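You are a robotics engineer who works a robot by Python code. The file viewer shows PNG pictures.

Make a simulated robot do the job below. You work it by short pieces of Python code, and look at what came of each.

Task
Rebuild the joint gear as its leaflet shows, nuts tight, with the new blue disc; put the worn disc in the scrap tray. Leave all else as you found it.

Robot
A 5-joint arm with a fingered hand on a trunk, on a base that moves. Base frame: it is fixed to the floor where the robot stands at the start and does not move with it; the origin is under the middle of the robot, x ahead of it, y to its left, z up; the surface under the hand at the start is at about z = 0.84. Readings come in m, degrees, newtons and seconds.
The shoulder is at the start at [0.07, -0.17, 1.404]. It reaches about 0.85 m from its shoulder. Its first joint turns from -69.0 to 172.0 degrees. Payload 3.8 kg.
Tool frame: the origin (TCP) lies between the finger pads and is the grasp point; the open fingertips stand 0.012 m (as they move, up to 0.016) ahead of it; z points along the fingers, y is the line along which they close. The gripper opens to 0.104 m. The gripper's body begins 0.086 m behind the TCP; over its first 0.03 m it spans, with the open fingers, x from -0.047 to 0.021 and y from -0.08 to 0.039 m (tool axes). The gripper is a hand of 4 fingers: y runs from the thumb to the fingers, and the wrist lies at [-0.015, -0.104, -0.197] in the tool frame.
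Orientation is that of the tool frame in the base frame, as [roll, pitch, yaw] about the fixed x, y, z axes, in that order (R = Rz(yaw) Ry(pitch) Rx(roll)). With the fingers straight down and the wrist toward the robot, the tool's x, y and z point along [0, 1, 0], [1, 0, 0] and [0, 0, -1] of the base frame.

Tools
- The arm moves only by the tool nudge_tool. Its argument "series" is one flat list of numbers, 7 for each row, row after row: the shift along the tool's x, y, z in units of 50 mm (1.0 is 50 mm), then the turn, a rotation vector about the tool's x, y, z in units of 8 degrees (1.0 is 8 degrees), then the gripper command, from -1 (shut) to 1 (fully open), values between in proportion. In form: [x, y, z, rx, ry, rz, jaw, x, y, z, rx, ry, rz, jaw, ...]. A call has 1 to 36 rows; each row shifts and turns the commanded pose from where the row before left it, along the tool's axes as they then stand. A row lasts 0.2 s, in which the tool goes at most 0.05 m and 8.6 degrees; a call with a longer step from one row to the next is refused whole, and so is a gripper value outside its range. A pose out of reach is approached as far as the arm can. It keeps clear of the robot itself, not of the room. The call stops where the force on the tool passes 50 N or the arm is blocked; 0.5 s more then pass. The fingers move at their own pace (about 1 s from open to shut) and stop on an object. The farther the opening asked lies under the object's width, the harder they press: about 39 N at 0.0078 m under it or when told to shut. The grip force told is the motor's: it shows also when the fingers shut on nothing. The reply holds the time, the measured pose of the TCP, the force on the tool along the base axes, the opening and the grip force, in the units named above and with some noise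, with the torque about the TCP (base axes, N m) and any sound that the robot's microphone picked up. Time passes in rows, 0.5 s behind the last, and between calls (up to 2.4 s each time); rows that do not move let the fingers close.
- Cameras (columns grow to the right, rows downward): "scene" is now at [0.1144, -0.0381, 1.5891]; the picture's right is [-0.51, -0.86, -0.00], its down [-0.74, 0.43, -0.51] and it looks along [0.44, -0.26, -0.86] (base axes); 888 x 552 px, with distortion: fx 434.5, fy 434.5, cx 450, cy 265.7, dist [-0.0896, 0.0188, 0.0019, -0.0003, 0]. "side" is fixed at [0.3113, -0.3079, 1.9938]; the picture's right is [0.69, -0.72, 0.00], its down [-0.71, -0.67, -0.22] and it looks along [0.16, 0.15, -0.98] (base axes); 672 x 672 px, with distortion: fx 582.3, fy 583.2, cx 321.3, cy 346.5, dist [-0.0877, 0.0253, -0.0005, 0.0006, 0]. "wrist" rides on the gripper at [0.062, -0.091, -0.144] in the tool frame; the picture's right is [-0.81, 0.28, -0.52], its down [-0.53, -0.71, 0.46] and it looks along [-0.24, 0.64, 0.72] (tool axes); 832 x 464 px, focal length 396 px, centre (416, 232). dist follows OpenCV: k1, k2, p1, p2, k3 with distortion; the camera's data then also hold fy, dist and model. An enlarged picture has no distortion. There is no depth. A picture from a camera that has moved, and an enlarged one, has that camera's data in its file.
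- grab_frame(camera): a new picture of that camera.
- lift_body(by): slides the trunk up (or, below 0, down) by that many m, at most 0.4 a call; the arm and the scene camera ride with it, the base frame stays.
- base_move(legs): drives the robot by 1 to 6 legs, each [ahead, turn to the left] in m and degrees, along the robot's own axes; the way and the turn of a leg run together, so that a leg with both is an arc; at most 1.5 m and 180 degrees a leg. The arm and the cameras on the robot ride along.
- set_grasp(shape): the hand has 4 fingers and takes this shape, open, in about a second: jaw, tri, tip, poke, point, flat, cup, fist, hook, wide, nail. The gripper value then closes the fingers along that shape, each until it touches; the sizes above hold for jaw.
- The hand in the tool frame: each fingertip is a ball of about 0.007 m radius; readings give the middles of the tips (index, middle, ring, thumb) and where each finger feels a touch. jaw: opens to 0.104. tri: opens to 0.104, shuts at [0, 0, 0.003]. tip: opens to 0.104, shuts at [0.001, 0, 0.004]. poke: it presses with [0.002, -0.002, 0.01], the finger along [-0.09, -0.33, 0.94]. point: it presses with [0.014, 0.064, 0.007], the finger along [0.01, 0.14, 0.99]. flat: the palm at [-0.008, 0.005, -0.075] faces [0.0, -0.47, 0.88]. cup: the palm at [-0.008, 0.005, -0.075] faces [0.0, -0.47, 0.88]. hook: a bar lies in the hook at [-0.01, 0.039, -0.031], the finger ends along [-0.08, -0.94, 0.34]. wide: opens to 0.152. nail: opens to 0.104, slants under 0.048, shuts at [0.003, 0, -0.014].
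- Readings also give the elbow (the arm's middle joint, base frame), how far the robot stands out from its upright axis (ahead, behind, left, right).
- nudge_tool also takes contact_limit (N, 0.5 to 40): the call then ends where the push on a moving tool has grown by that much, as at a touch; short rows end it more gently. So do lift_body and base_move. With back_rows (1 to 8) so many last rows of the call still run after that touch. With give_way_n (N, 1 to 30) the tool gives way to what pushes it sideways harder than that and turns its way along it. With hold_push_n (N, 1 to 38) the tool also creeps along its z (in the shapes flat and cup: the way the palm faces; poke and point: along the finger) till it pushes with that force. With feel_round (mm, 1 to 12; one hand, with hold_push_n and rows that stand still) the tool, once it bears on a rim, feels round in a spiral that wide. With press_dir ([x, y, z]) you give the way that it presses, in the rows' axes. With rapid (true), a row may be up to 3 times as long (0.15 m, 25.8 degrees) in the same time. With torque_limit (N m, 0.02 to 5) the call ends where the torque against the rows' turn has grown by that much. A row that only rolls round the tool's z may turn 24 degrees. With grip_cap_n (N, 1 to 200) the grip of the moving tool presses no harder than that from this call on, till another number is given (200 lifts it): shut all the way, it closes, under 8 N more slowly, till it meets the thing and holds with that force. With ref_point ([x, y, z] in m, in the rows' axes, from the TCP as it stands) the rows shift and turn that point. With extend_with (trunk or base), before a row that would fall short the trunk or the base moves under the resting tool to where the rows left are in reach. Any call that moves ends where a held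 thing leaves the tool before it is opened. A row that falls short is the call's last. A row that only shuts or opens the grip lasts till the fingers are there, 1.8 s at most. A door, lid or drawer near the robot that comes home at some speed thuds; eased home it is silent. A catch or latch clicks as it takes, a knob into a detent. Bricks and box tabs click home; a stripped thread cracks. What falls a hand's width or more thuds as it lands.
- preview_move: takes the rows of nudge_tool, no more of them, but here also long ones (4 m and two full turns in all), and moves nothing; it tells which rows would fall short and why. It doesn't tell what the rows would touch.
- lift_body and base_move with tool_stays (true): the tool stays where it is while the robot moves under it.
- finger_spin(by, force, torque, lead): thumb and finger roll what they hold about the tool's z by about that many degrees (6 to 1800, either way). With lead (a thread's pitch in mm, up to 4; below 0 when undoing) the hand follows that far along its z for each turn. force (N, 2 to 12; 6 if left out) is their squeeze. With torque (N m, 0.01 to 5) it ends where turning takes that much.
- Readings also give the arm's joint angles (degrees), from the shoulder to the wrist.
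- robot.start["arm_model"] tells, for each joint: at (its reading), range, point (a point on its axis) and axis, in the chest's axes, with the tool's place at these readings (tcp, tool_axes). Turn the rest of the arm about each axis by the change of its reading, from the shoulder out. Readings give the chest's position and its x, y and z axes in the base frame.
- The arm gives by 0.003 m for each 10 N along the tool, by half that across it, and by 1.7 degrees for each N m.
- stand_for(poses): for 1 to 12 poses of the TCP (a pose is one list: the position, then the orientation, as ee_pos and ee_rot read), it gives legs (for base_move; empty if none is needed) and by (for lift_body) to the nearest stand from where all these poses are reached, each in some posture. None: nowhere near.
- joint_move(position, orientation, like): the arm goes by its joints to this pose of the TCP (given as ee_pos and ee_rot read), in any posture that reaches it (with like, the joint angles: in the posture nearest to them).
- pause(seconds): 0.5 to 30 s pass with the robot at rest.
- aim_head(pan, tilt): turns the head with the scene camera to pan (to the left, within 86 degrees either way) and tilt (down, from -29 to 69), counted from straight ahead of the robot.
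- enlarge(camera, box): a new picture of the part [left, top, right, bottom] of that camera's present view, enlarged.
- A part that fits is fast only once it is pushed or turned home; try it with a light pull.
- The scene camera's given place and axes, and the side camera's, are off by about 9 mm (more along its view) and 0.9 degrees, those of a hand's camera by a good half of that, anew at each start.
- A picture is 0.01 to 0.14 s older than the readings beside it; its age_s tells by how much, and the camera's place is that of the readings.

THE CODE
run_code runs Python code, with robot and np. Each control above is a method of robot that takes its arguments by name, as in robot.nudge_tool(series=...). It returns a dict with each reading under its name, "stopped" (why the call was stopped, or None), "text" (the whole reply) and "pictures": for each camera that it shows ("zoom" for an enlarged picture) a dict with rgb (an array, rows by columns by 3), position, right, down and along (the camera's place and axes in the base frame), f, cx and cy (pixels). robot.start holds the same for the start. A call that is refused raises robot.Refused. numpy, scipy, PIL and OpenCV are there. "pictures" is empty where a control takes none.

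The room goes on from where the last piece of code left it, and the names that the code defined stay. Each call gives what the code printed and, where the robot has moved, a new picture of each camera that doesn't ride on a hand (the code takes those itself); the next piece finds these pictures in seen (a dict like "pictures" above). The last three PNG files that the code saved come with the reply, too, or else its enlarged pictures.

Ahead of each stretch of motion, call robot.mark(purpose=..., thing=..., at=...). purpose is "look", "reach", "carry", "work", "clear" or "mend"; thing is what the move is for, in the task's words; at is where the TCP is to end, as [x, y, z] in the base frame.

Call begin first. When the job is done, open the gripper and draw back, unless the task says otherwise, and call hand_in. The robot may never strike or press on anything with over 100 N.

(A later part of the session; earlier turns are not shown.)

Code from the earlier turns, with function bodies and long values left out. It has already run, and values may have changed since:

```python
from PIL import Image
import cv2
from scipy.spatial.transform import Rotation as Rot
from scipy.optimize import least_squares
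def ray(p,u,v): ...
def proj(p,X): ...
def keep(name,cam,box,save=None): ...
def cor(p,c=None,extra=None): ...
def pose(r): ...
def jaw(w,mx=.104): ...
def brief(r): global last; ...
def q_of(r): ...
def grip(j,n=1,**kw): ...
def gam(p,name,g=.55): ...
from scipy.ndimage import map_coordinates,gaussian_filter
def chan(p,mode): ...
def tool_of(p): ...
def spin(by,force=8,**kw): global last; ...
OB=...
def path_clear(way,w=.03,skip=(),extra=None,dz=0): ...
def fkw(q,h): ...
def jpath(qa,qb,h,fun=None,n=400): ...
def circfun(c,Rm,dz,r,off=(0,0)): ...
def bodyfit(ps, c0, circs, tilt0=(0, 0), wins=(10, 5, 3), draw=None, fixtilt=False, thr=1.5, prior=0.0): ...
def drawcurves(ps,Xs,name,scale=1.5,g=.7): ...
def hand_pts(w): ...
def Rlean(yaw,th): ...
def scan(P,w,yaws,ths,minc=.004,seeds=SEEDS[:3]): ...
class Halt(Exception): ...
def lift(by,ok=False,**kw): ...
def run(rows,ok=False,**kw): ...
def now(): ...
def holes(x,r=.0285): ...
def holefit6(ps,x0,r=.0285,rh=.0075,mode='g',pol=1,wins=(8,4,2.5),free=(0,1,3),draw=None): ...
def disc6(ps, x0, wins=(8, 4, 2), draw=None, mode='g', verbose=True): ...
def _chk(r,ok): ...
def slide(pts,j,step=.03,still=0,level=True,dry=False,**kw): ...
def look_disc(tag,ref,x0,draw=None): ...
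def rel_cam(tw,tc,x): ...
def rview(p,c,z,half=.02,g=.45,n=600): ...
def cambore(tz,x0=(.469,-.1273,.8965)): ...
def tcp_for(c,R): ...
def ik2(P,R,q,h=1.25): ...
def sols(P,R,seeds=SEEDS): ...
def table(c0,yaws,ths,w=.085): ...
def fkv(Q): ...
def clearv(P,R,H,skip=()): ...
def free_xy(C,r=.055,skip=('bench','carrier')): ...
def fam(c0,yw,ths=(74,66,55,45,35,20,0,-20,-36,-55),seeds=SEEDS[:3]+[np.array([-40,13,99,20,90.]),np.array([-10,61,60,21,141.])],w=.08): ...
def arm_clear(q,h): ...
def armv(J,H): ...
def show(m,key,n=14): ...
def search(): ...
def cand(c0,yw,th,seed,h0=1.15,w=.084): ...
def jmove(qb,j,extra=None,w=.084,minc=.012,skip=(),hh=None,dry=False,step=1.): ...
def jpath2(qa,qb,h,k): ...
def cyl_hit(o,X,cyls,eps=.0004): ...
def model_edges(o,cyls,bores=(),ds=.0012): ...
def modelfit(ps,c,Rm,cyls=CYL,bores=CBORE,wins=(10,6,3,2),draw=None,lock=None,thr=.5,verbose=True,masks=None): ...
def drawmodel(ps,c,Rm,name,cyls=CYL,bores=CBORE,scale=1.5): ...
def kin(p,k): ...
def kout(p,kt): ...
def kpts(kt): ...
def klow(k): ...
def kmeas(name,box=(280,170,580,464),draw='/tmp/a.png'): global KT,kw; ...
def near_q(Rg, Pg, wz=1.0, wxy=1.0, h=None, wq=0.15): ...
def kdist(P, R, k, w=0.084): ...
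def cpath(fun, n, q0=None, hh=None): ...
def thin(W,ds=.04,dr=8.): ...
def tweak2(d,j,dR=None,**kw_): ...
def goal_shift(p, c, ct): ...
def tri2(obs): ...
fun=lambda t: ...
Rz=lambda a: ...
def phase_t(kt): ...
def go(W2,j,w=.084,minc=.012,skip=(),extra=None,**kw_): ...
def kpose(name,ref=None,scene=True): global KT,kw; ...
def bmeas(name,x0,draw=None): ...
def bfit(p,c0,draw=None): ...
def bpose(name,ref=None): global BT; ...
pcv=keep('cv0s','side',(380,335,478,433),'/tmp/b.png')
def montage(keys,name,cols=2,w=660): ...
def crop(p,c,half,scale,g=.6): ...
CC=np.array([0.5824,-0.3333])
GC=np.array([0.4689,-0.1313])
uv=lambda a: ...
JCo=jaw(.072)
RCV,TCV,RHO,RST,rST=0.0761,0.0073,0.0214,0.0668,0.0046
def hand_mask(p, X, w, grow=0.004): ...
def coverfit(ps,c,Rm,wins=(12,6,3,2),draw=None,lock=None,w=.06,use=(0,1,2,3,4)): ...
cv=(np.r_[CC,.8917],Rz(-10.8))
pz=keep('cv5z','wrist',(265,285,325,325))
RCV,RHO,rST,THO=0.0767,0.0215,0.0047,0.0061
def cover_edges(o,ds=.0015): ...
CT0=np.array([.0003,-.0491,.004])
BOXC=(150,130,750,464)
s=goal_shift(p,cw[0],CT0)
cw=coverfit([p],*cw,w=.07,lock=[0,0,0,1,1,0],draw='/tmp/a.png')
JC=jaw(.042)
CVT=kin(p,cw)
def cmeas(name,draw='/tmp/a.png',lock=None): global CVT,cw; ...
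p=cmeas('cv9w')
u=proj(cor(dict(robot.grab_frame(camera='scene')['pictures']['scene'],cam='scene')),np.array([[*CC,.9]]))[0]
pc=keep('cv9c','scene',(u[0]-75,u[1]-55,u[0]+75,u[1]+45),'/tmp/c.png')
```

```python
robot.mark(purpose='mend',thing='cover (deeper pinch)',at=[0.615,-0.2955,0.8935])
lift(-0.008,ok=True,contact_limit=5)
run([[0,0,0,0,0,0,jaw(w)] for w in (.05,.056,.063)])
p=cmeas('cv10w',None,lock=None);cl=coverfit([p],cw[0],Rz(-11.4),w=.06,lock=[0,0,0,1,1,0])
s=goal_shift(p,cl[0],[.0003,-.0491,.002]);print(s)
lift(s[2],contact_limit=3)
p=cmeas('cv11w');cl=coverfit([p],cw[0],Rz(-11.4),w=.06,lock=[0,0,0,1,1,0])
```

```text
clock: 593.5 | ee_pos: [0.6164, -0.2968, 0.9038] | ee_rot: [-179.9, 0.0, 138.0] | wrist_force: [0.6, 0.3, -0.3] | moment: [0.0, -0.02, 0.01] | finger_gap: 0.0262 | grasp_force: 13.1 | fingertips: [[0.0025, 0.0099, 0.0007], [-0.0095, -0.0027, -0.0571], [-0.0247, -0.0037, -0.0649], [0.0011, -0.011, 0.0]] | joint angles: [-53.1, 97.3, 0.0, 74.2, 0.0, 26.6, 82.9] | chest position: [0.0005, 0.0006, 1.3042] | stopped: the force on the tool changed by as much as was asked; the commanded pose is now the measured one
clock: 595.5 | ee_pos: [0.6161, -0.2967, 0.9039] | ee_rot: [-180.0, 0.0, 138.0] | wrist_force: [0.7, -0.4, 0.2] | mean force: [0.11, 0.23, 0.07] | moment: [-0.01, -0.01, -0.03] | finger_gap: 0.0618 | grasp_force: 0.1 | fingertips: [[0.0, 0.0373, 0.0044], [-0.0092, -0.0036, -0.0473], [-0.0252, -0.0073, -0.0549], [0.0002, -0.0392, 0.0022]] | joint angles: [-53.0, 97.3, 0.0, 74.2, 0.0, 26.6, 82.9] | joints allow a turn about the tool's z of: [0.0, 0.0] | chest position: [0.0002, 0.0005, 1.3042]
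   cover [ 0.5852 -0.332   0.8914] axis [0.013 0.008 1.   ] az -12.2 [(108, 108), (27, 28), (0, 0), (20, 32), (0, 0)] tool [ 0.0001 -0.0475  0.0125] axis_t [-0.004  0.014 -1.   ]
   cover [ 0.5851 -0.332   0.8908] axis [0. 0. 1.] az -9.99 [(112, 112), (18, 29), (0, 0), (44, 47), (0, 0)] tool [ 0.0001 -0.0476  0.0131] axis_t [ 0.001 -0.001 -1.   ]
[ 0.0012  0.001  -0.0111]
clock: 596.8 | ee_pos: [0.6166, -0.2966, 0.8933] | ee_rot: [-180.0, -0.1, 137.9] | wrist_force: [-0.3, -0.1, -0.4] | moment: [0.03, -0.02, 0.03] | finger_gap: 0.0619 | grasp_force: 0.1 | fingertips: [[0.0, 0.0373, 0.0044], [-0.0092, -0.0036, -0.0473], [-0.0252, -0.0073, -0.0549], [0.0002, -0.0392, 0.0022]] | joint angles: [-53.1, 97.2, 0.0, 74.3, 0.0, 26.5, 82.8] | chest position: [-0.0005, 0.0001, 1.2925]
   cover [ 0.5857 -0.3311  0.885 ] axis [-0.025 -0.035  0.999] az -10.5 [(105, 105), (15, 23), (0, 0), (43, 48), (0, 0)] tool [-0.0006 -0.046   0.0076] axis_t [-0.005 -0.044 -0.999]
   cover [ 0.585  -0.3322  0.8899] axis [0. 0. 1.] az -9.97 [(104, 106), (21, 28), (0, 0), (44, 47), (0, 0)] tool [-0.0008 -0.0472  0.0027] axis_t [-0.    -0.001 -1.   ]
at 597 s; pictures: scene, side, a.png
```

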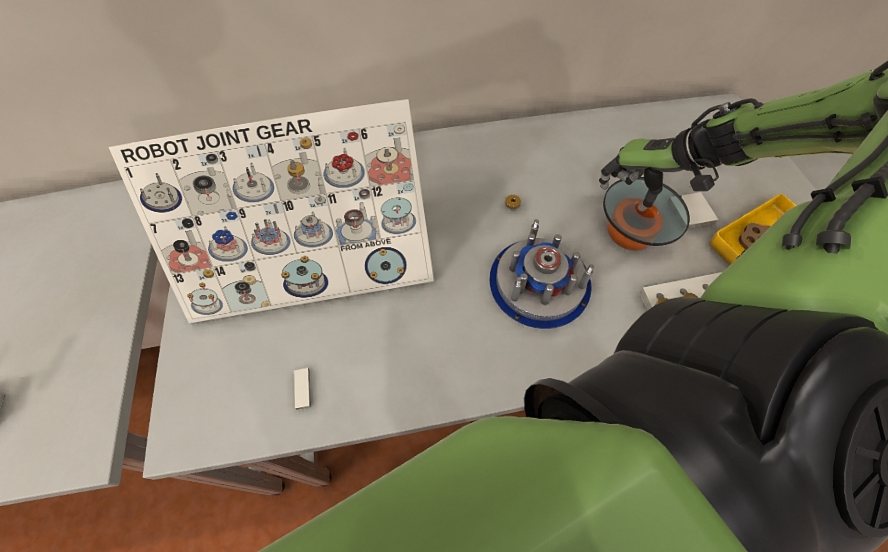

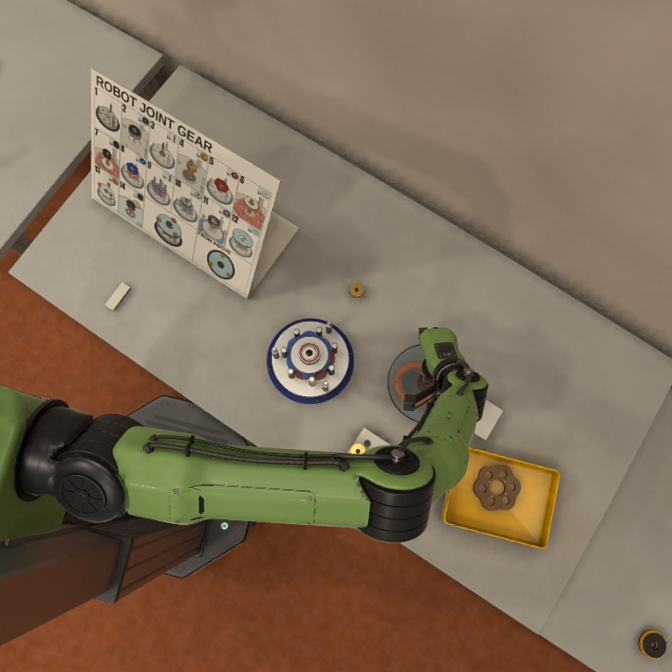

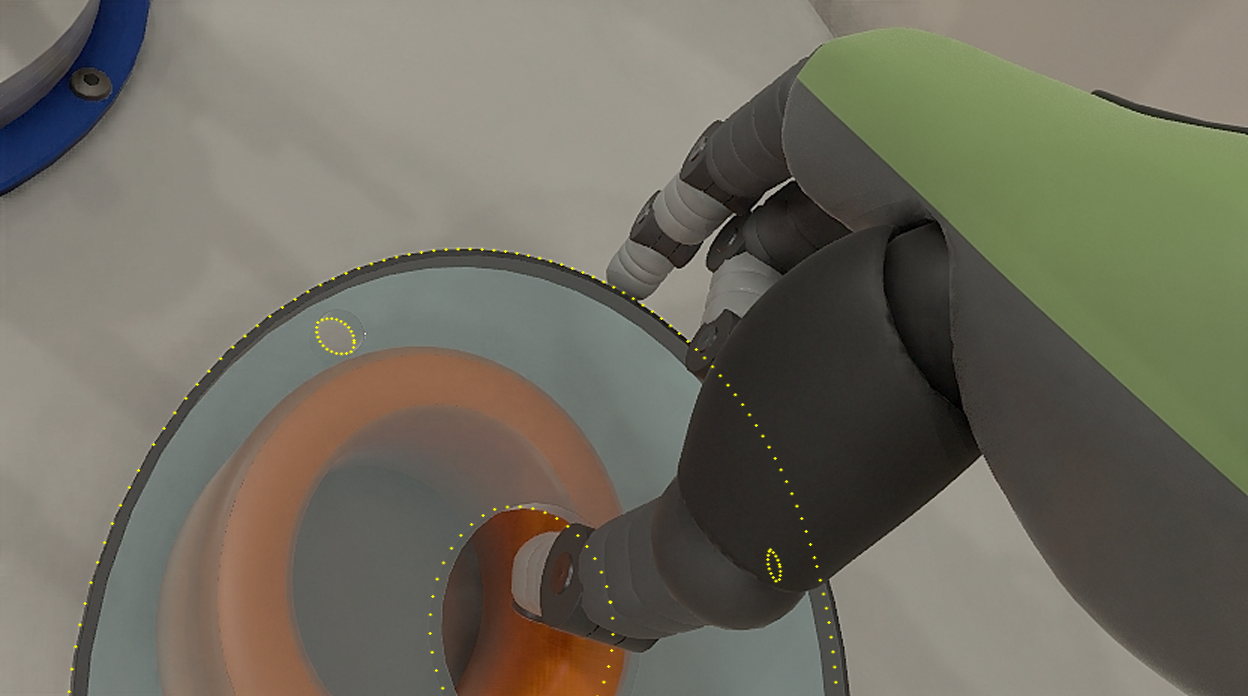

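```python
cl=coverfit([p],[.585,-.332,.8917],Rz(-10),w=.06,lock=[0,0,0,1,1,0],draw='/tmp/a.png',wins=(8,5,3,2))
u=proj(cor(dict(robot.grab_frame(camera='scene')['pictures']['scene'],cam='scene')),np.array([[*CC,.9]]))[0]
pc=keep('cv11c','scene',(u[0]-75,u[1]-55,u[0]+75,u[1]+45));coverfit([pc],*cl,w=.06,draw='/tmp/b.png')
pz=keep('cv11z','scene',(u[0]-50,u[1]-42,u[0]+22,u[1]+12));gam(pz,'/tmp/c.png',.6);print(now()[0])
```

```text
cover [ 0.585  -0.3322  0.8899] axis [0. 0. 1.] az -9.96 [(104, 106), (21, 28), (0, 0), (44, 47), (0, 0)] tool [-0.0008 -0.0472  0.0027] axis_t [-0.    -0.001 -1.   ]
   cover [ 0.584  -0.3311  0.8898] axis [ 0.008 -0.005  1.   ] az -9.66 [(224, 230), (47, 50), (7, 13), (27, 35), (19, 31)] 
[ 0.6163 -0.2966  0.8929]
at 597 s; pictures: a.png, b.png, c.png
```

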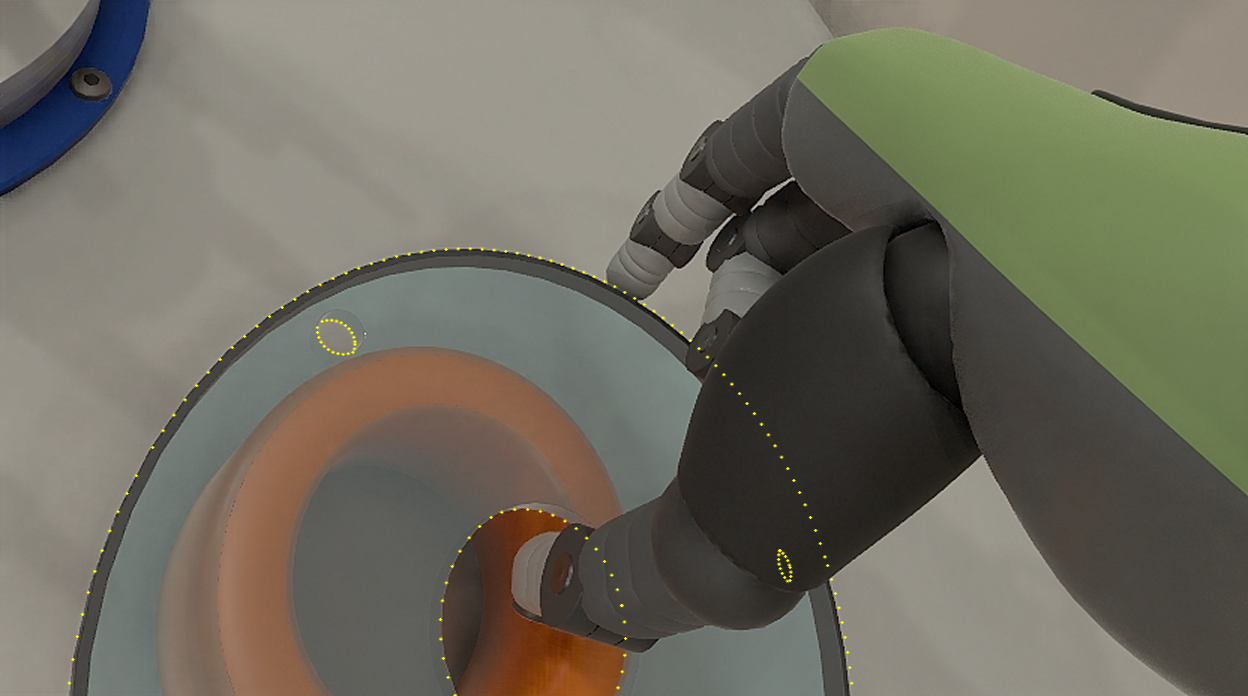

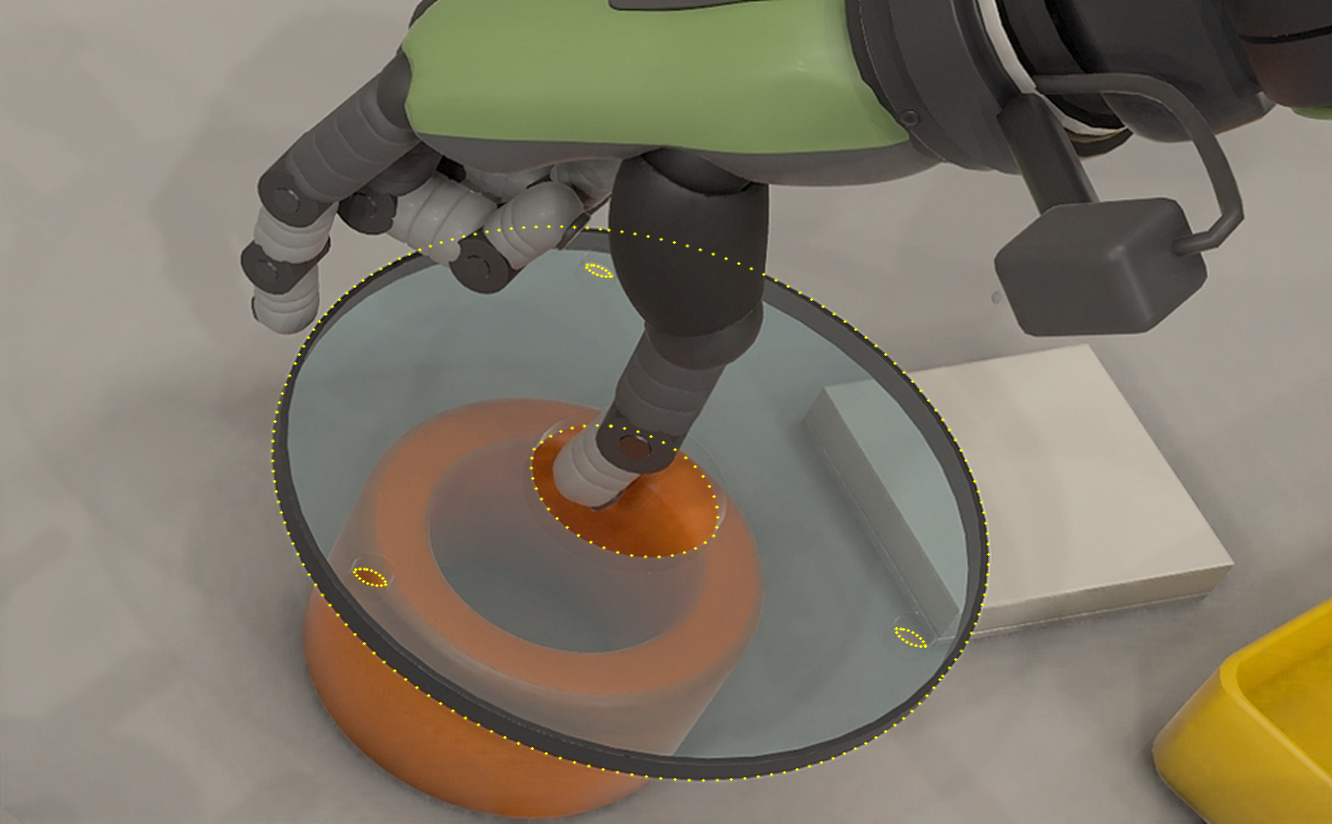

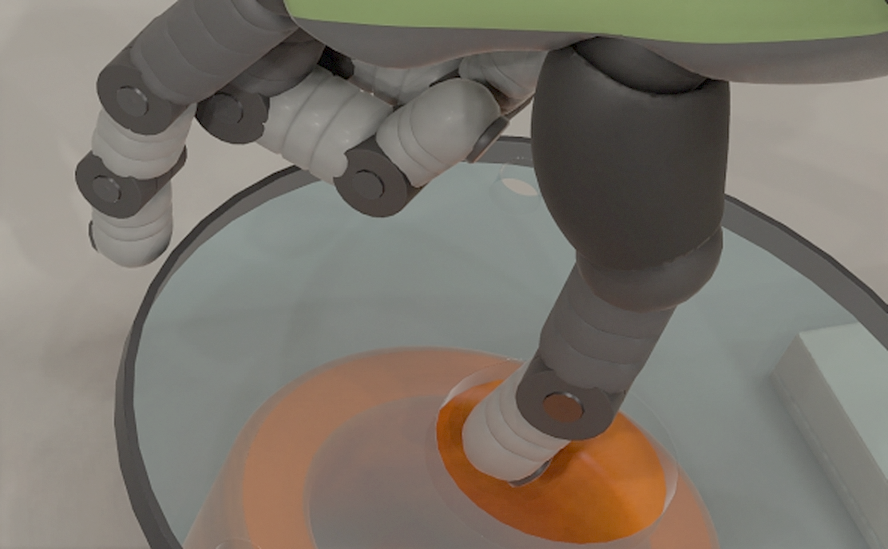

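```python
P,R=tool_of(p);cs_=coverfit([pc],*cl,w=.06,lock=[0,0,1,0,0,0])
def ballc(pz,u0,v0,r0,arc):
    I=gaussian_filter(chan(pz,'g'),1.);x=np.array([u0,v0,r0],float)
    for w in (8,4):
        t=np.radians(np.linspace(*arc,40));s=np.arange(-w,w+.01,.25);N=np.c_[np.cos(t),np.sin(t)];pp=x[:2]+(x[2]+s)[None,:,None]*N[:,None,:]
        g=np.abs(np.gradient(map_coordinates(I,[pp[...,1],pp[...,0]],order=3,prefilter=False),axis=1));E=pp[np.arange(40),g.argmax(1)]
        x=least_squares(lambda y:np.r_[np.linalg.norm(E-y[:2],axis=1)-y[2],(y[2]-r0)*.5],x,loss='cauchy',f_scale=.7).x
    return x
im=(255*(np.asarray(pz['rgb'])/255.)**.6).astype(np.uint8).copy()
for nm,a in (('thumb',(503,440,40,(80,215))),('index',(131,228,40,(-10,130)))):
    x=ballc(pz,*a);o,d=ray(cor(pz),x[0],x[1]);c0=cs_[0]+R[:,0]*.0008;n=R[:,0];X=o+d*((c0-o)@n)/(d@n);L=(X-cs_[0])
    print(nm,x.round(1),'r mm',round(x[2]/pz['f']*np.linalg.norm(X-o)*1000,2),'y from centre',round(L@R[:,1],4),'height over mid',round(L[2],4));cv2.circle(im,(int(x[0]),int(x[1])),int(x[2]),(255,255,0),1)
Image.fromarray(im).save('/tmp/a.png')
```

```text
cover [ 0.584  -0.331   0.8899] axis [ 0.009 -0.005  1.   ] az -9.65 [(224, 230), (47, 50), (7, 13), (27, 35), (19, 31)] 
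thumb [502.8 437.1  41.2] r mm 8.29 y from centre 0.009 height over mid 0.0
index [132.2 226.7  40.2] r mm 8.17 y from centre 0.0859 height over mid 0.001
at 597 s; pictures: a.png
```

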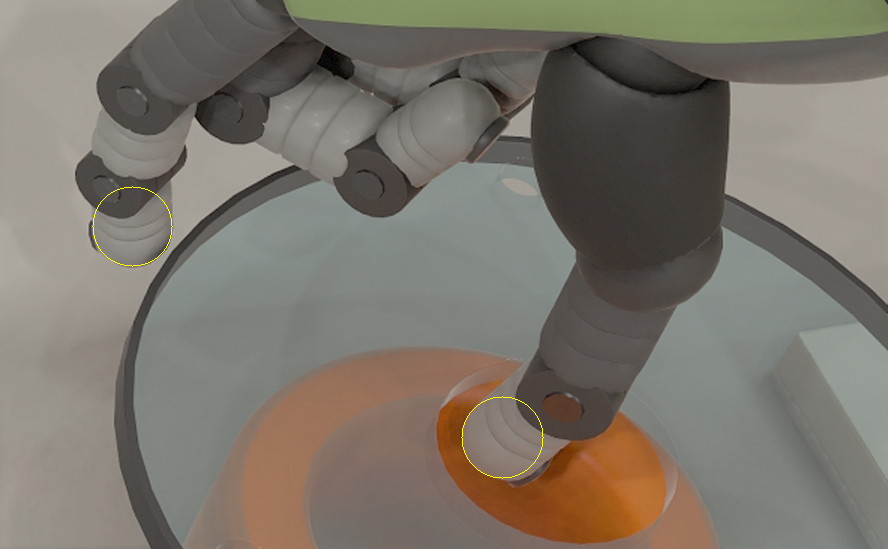

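```python
def tweak_dz(d,dR=None):
    q=q_of(last);h=last['chest position'][2];P1,R1=fkw(q,h);dR=np.eye(3) if dR is None else dR
    q2,h2,e=ik2(P1+[d[0],d[1],-.1],dR@R1,q,h-.1);return h-.1-h2,e
R=pose(last)[1];d=R@np.array([-.001,.0016,0])
for a in (0,-1,-1.5,-2): print(a,tweak_dz(d,Rot.from_rotvec(R[:,0]*np.radians(a)).as_matrix()))
```

```text
0 (0.0018157477938613997, 6.123430918381848e-13)
-1 (0.002199735834005123, 2.1274486686339156e-12)
-1.5 (0.0023679309743380728, 3.5747724490731936e-13)
-2 (0.002520544248082235, 3.1629508562871734e-13)
at 597 s; pictures: none, as the robot has not moved
```

```python
dz=tweak2(d,jaw(.063),dR=Rot.from_rotvec(R[:,0]*np.radians(-1.5)).as_matrix())
lift(-(dz+.0008),contact_limit=3)
p=keep('cv12w','wrist',BOXC);cl=coverfit([p],*cl,w=.06,lock=[0,0,0,1,1,0],draw='/tmp/a.png',wins=(10,5,3,2));CVT=kin(p,cl)
def depth(p,k):
    P,R=tool_of(p);print('   tips over mid mm',[round(float(((P+R@np.array(t))-k[0])@k[1][:,2])*1000,1) for t in (last['fingertips'][0],last['fingertips'][3])],'touch',last.get('touch'))
depth(p,cl)
```

```text
tweak2 dz mm 2.37
clock: 597.4 | ee_pos: [0.6174, -0.295, 0.8961] | ee_rot: [178.6, -0.1, 137.9] | wrist_force: [-0.1, 0.3, -0.1] | moment: [0.03, 0.02, -0.03] | finger_gap: 0.0619 | grasp_force: 0.1 | fingertips: [[0.0, 0.0373, 0.0044], [-0.0092, -0.0036, -0.0473], [-0.0252, -0.0073, -0.0549], [0.0002, -0.0392, 0.0022]] | joint angles: [-51.8, 96.0, 0.0, 74.3, 0.0, 26.8, 81.9] | joints allow a turn about the tool's z of: [0.0, 0.0] | chest position: [-0.0006, -0.0003, 1.2927]
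clock: 598.1 | ee_pos: [0.6186, -0.2962, 0.8928] | ee_rot: [178.6, -0.1, 137.9] | wrist_force: [-0.2, -0.1, -0.2] | moment: [0.0, -0.03, -0.01] | finger_gap: 0.0619 | grasp_force: 0.1 | fingertips: [[0.0, 0.0373, 0.0044], [-0.0092, -0.0036, -0.0473], [-0.0252, -0.0073, -0.0549], [0.0002, -0.0392, 0.0022]] | joint angles: [-51.8, 96.1, 0.0, 74.1, 0.0, 26.9, 81.9] | chest position: [0.0011, 0.0009, 1.2896]
   cover [ 0.5848 -0.3307  0.8905] axis [0. 0. 1.] az -10.11 [(106, 110), (17, 26), (0, 0), (42, 45), (0, 0)] tool [ 0.0006 -0.0492  0.0005] axis_t [ 0.001  0.025 -1.   ]
   tips over mid mm [-1.7, -1.4] touch None
at 598 s; pictures: scene, side, a.png
```

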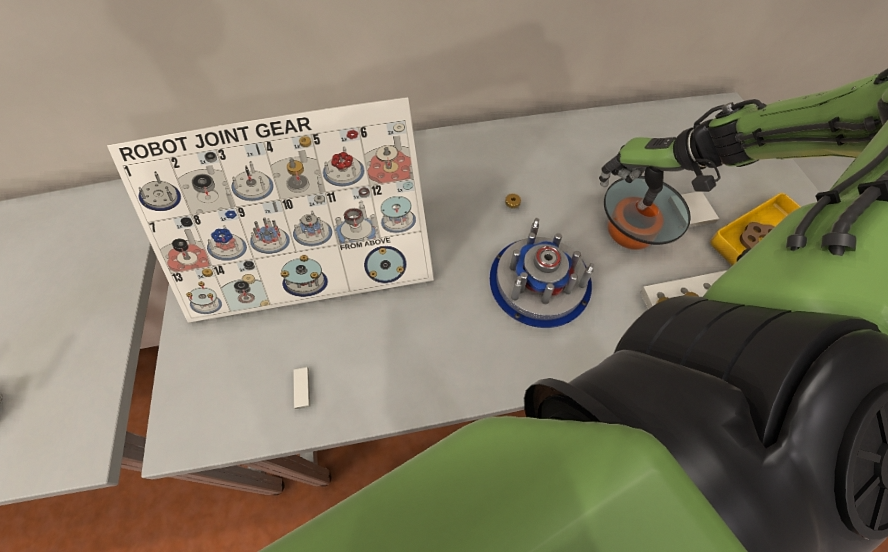

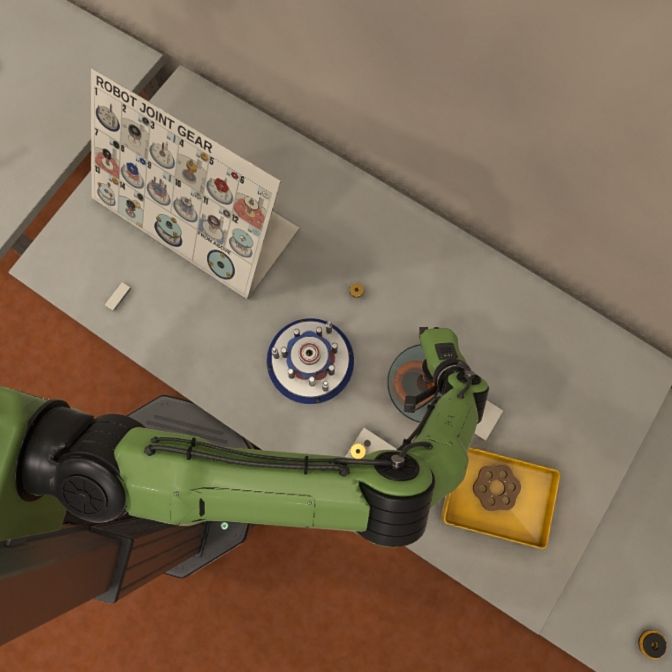

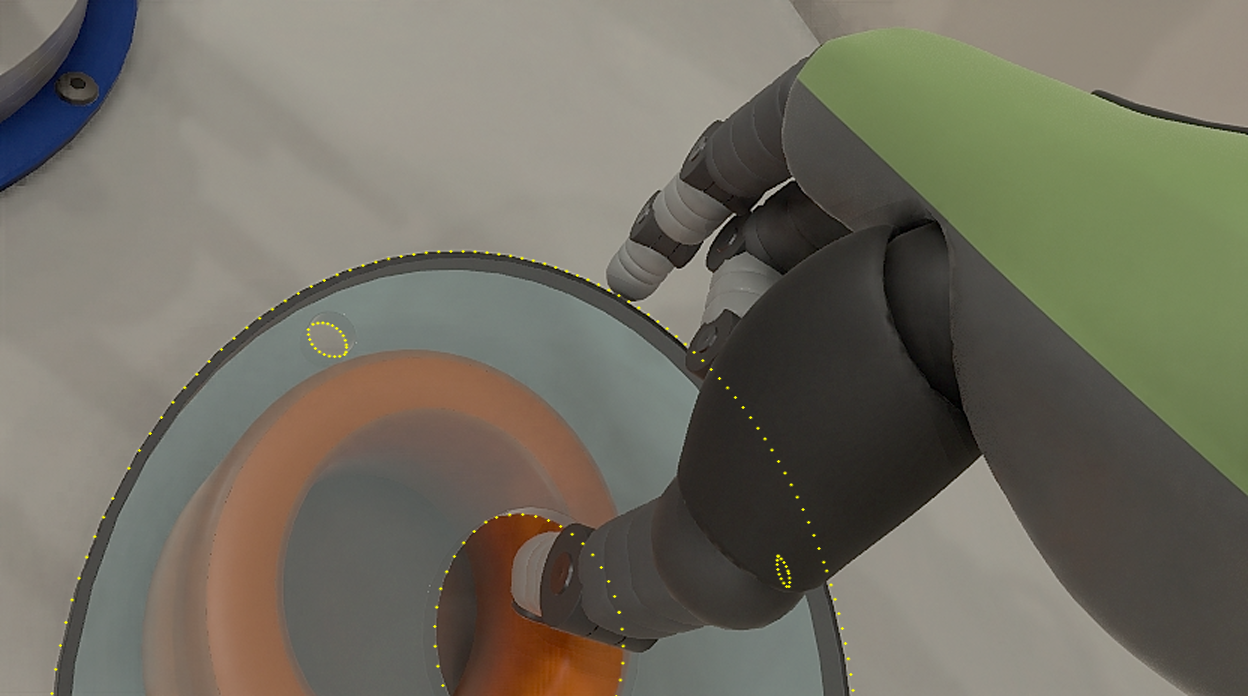

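```python
grip(JC,2,grip_cap_n=14)
p=cmeas('cv13w',None);depth(p,cw)
robot.mark(purpose='carry',thing='cover',at=[*(GC+0.049*uv(69)).round(4),0.928])
lift(0.007)
p=cmeas('cv14w',None);depth(p,cw)
brief(robot.pause(seconds=2))
p=cmeas('cv15w');depth(p,cw)
```

```text
clock: 599.6 | ee_pos: [0.6185, -0.2964, 0.8929] | ee_rot: [178.6, -0.1, 137.9] | wrist_force: [0.1, 0.3, 0.4] | mean force: [-0.35, -0.04, 0.08] | moment: [0.02, -0.01, 0.02] | finger_gap: 0.049 | grasp_force: 13.8 | fingertips: [[0.0003, 0.031, 0.0035], [-0.0089, -0.0031, -0.0544], [-0.0248, -0.0066, -0.0632], [-0.0009, -0.0331, 0.0032]] | touch: [[-0.0003, 0.0267, 0.0042], -, -, [0.0009, -0.0284, 0.0032]] | joint angles: [-51.8, 96.0, 0.0, 74.1, 0.0, 26.9, 81.9] | joints allow a turn about the tool's z of: [0.0, 0.0] | chest position: [0.0011, 0.0007, 1.2898]
   cover [ 0.5851 -0.3309  0.8917] axis [0.011 0.005 1.   ] az -9.73 [(105, 105), (24, 24), (0, 0), (43, 46), (0, 0)] tool [ 0.0004 -0.0489 -0.0006] axis_t [-0.004  0.036 -0.999]
   tips over mid mm [-1.3, -3.3] touch [[-0.0003, 0.0267, 0.0042], None, None, [0.0009, -0.0284, 0.0032]]
clock: 600.5 | ee_pos: [0.6189, -0.2959, 0.8996] | ee_rot: [178.4, 0.1, 137.9] | wrist_force: [0.4, -0.3, -1.5] | moment: [0.05, -0.07, 0.02] | finger_gap: 0.0489 | grasp_force: 14.3 | fingertips: [[0.0003, 0.031, 0.0035], [-0.0093, -0.0017, -0.0593], [-0.0253, -0.004, -0.0665], [-0.0009, -0.0331, 0.0032]] | touch: [[0.0006, 0.0259, 0.0046], -, -, [0.0011, -0.0274, 0.0025]] | joint angles: [-51.8, 95.9, 0.0, 74.1, 0.0, 27.0, 81.8] | chest position: [0.0002, -0.0005, 1.2974]
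   cover [ 0.5851 -0.3326  0.897 ] axis [ 0.01  -0.004  1.   ] az -9.93 [(105, 105), (23, 23), (0, 0), (45, 46), (0, 0)] tool [ 0.0006 -0.0489 -0.0001] axis_t [-0.009  0.028 -1.   ]
   tips over mid mm [-1.4, -2.9] touch [[0.0006, 0.0259, 0.0046], None, None, [0.0011, -0.0274, 0.0025]]
clock: 602.5 | ee_pos: [0.6198, -0.2948, 0.9002] | ee_rot: [178.5, -0.1, 138.1] | wrist_force: [0.3, 0.2, -1.6] | mean force: [0.2, -0.08, -1.17] | moment: [0.05, -0.05, -0.03] | finger_gap: 0.0489 | grasp_force: 13.8 | fingertips: [[0.0003, 0.031, 0.0035], [-0.0093, -0.0017, -0.0593], [-0.0253, -0.004, -0.0665], [-0.0009, -0.0331, 0.0032]] | touch: [[-0.0004, 0.0274, 0.0043], -, -, [0.0006, -0.0277, 0.0024]] | joint angles: [-51.7, 96.0, 0.0, 74.2, 0.0, 27.0, 81.9] | chest position: [0.0001, -0.0004, 1.2974]
   cover [ 0.5852 -0.332   0.8975] axis [ 0.009 -0.003  1.   ] az -9.91 [(106, 106), (23, 23), (0, 0), (45, 46), (0, 0)] tool [ 0.0006 -0.0489 -0.0002] axis_t [-0.007  0.029 -1.   ]
   tips over mid mm [-1.4, -2.9] touch [[-0.0004, 0.0274, 0.0043], None, None, [0.0006, -0.0277, 0.0024]]
at 602 s; pictures: scene, side, a.png
```

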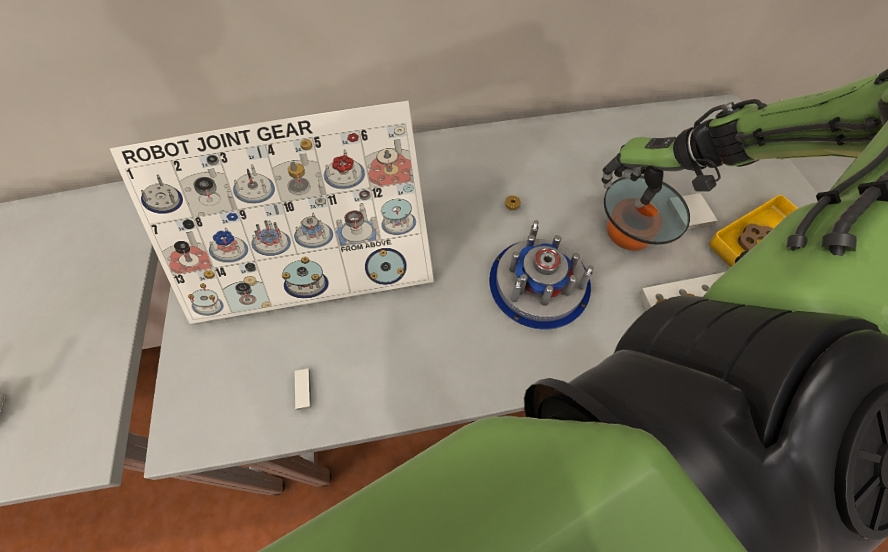

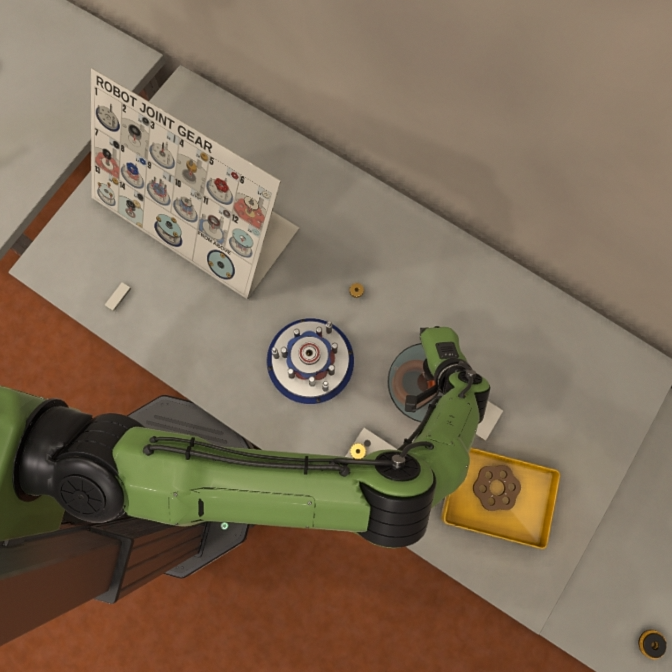

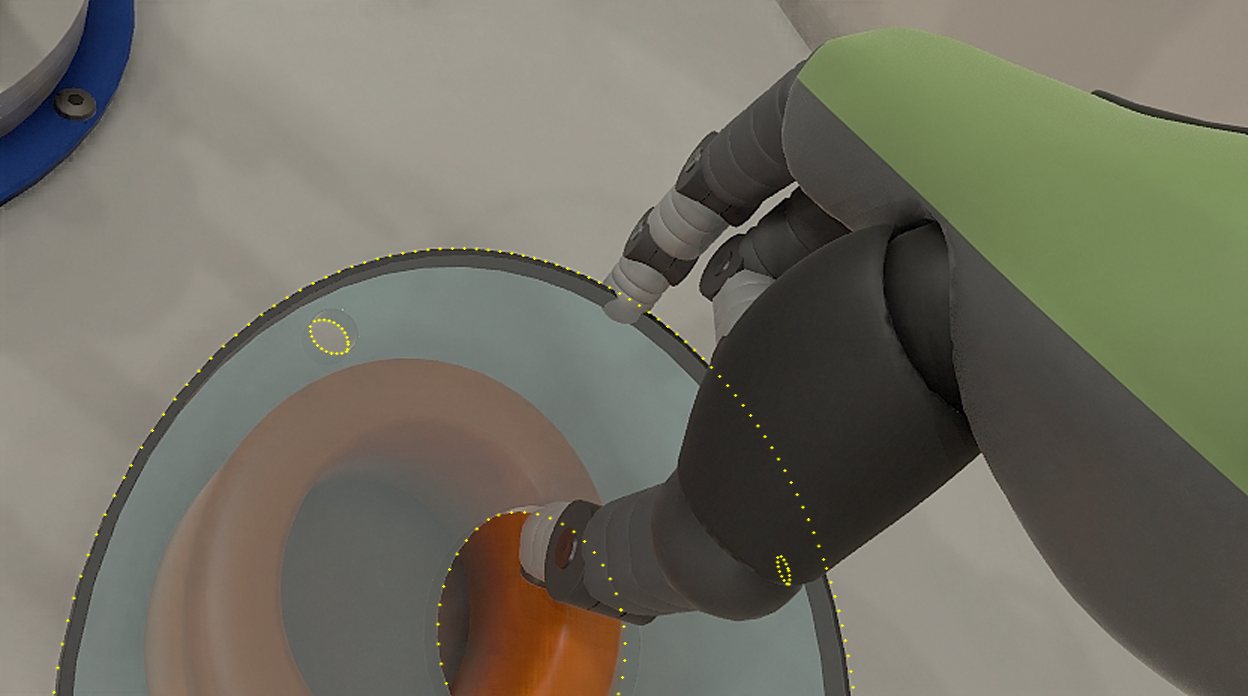

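```python
OB.pop('cover',None)
GC=np.array([0.4690,-0.1311]);P,R=tool_of(p)
cl=coverfit([p],cw[0],cw[1],w=.052,lock=[0,0,0,0,0,0]);CVT=kin(p,cl)
RT=Rz(10.0+9.95)@R;PT_=np.r_[GC,.937]-RT@CVT[0];qT,hT,e=ik2(PT_,RT,[-52,107,117,-2,75],1.32);print(PT_,qT,hT,e)
t=np.linspace(0,2*np.pi,48,endpoint=False);cp=np.vstack([np.c_[r_*np.cos(t),r_*np.sin(t),0*t-.0037] for r_ in (.0767,.067,.057,.047,.037,.027)]);cp=np.c_[CVT[0]+cp@CVT[1].T,np.zeros(len(cp))]
for dh in (.02,.03,.04):
    W=jpath(q_of(last),qT,hT+dh);print(dh,path_clear(W,.05,extra=cp),np.array([x[0][2] for x in W]).round(3),[round(float(np.degrees(np.arccos((x[1]@CVT[1])[2,2]))),1) for x in W])
```

```text
cover [ 0.5852 -0.332   0.8975] axis [ 0.009 -0.004  1.   ] az -9.9 [(106, 106), (23, 23), (0, 0), (45, 46), (0, 0)] tool [ 0.0006 -0.0489 -0.0002] axis_t [-0.007  0.028 -1.   ]
[ 0.488  -0.0861  0.9381] [-51.5064 105.1811 117.0796  -3.7279  75.2087] 1.3251410700396413 9.543489262858877e-13
0.02 {'gear': 0.017, 'studA': 0.012, 'studB': 0.026, 'studC': 0.014} [0.949 0.945 0.943 0.943 0.944 0.947 0.952 0.958] [0.5, 0.5, 0.4, 0.4, 0.4, 0.5, 0.5, 0.6]
0.03 {'gear': 0.027, 'studA': 0.022, 'studB': 0.034, 'studC': 0.023} [0.959 0.955 0.953 0.953 0.954 0.957 0.962 0.968] [0.5, 0.5, 0.4, 0.4, 0.4, 0.5, 0.5, 0.6]
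0.04 {'gear': 0.037, 'studA': 0.032, 'studC': 0.033} [0.969 0.965 0.963 0.963 0.964 0.967 0.972 0.978] [0.5, 0.5, 0.4, 0.4, 0.4, 0.5, 0.5, 0.6]
at 602 s; pictures: none, as the robot has not moved
```

```python
lift(hT+.026-last['chest position'][2])
p=cmeas('cv16w',None);depth(p,cw);assert abs(CVT[0][2]+.0002)<.0012 and last['finger_gap']>.046
go(jpath(q_of(last),qT,last['chest position'][2]),JC,w=.05,extra=cp)
p=cmeas('cv17w',None);depth(p,cw);assert abs(CVT[0][2]+.0002)<.0015 and last['finger_gap']>.046
lift(-(now()[0][2]-0.9415),contact_limit=4)
p=cmeas('cv18w');depth(p,cw)
def scn(name,c,half=(70,60),save=None):
    u=proj(cor(dict(robot.grab_frame(camera='scene')['pictures']['scene'],cam='scene')),np.array([c]))[0]
    return keep(name,'scene',(u[0]-half[0],u[1]-half[1],u[0]+half[0],u[1]+half[1]),save)
pc=scn('cv18c',[*GC,.9],(75,62),'/tmp/b.png');ps=keep('cv18s','side',(262,306,358,402),'/tmp/c.png')
```

```text
clock: 603.7 | ee_pos: [0.6184, -0.296, 0.9539] | ee_rot: [178.5, 0.0, 137.9] | wrist_force: [-0.4, -0.2, -2.2] | moment: [0.07, -0.01, 0.0] | finger_gap: 0.0484 | grasp_force: 14.2 | fingertips: [[0.0003, 0.031, 0.0035], [-0.0093, -0.0017, -0.0593], [-0.0253, -0.004, -0.0665], [0.0006, -0.0321, 0.0033]] | touch: [[-0.0002, 0.0267, 0.0035], -, -, [0.0018, -0.0286, 0.0026]] | joint angles: [-51.8, 95.9, 0.0, 74.3, 0.0, 26.8, 81.8] | chest position: [0.0012, 0.0001, 1.3504]
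   cover [ 0.5842 -0.3307  0.9503] axis [ 0.013 -0.002  1.   ] az -10.61 [(106, 106), (19, 24), (0, 0), (46, 46), (0, 0)] tool [ 0.0016 -0.0488 -0.0002] axis_t [-0.01   0.031 -0.999]
   tips over mid mm [-1.2, -3.0] touch [[-0.0002, 0.0267, 0.0035], None, None, [0.0018, -0.0286, 0.0026]]
   path 7 {'gear': 0.022, 'studA': 0.017, 'studB': 0.03, 'studC': 0.018} end [ 0.488  -0.0861  0.9633]
clock: 605.8 | ee_pos: [0.4895, -0.0864, 0.9631] | ee_rot: [178.5, -0.3, 158.2] | wrist_force: [-0.1, 0.0, -1.0] | moment: [0.07, -0.05, 0.03] | finger_gap: 0.0483 | grasp_force: 14.7 | fingertips: [[0.0003, 0.031, 0.0035], [-0.0093, -0.0017, -0.0593], [-0.0253, -0.004, -0.0665], [0.0006, -0.0321, 0.0033]] | touch: [[-0.0008, 0.0271, 0.0045], -, -, [0.0021, -0.0282, 0.0024]] | joint angles: [-51.5, 105.3, 0.0, 116.8, 0.0, -3.2, 75.2] | joints allow a turn about the tool's z of: [10.0, 0.0] | chest position: [0.0012, 0.0003, 1.3504]
   cover [ 0.4691 -0.1331  0.9607] axis [ 0.021 -0.009  1.   ] az 9.16 [(98, 103), (22, 23), (0, 0), (46, 46), (0, 0)] tool [ 0.002  -0.0488 -0.    ] axis_t [-0.016  0.025 -1.   ]
   tips over mid mm [-1.5, -2.9] touch [[-0.0008, 0.0271, 0.0045], None, None, [0.0021, -0.0282, 0.0024]]
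clock: 607.5 | ee_pos: [0.4911, -0.0866, 0.9445] | ee_rot: [178.5, -0.3, 158.2] | wrist_force: [0.3, -0.6, -0.7] | moment: [0.07, 0.01, 0.01] | finger_gap: 0.0484 | grasp_force: 13.8 | fingertips: [[0.0003, 0.031, 0.0035], [-0.0093, -0.0017, -0.0593], [-0.0253, -0.004, -0.0665], [0.0006, -0.0321, 0.0033]] | touch: [[-0.0006, 0.0274, 0.0039], -, -, [0.0002, -0.0273, 0.0027]] | joint angles: [-51.5, 105.4, 0.0, 116.6, 0.0, -3.0, 75.4] | chest position: [0.001, -0.0003, 1.3307]
   cover [ 0.4702 -0.1321  0.9417] axis [ 0.019 -0.004  1.   ] az 9.73 [(93, 100), (19, 24), (0, 0), (44, 46), (0, 0)] tool [ 0.0011 -0.0488 -0.0002] axis_t [-0.012  0.028 -1.   ]
   tips over mid mm [-1.4, -3.0] touch [[-0.0006, 0.0274, 0.0039], None, None, [0.0002, -0.0273, 0.0027]]
at 608 s; pictures: scene, side, a.png, b.png, c.png
```

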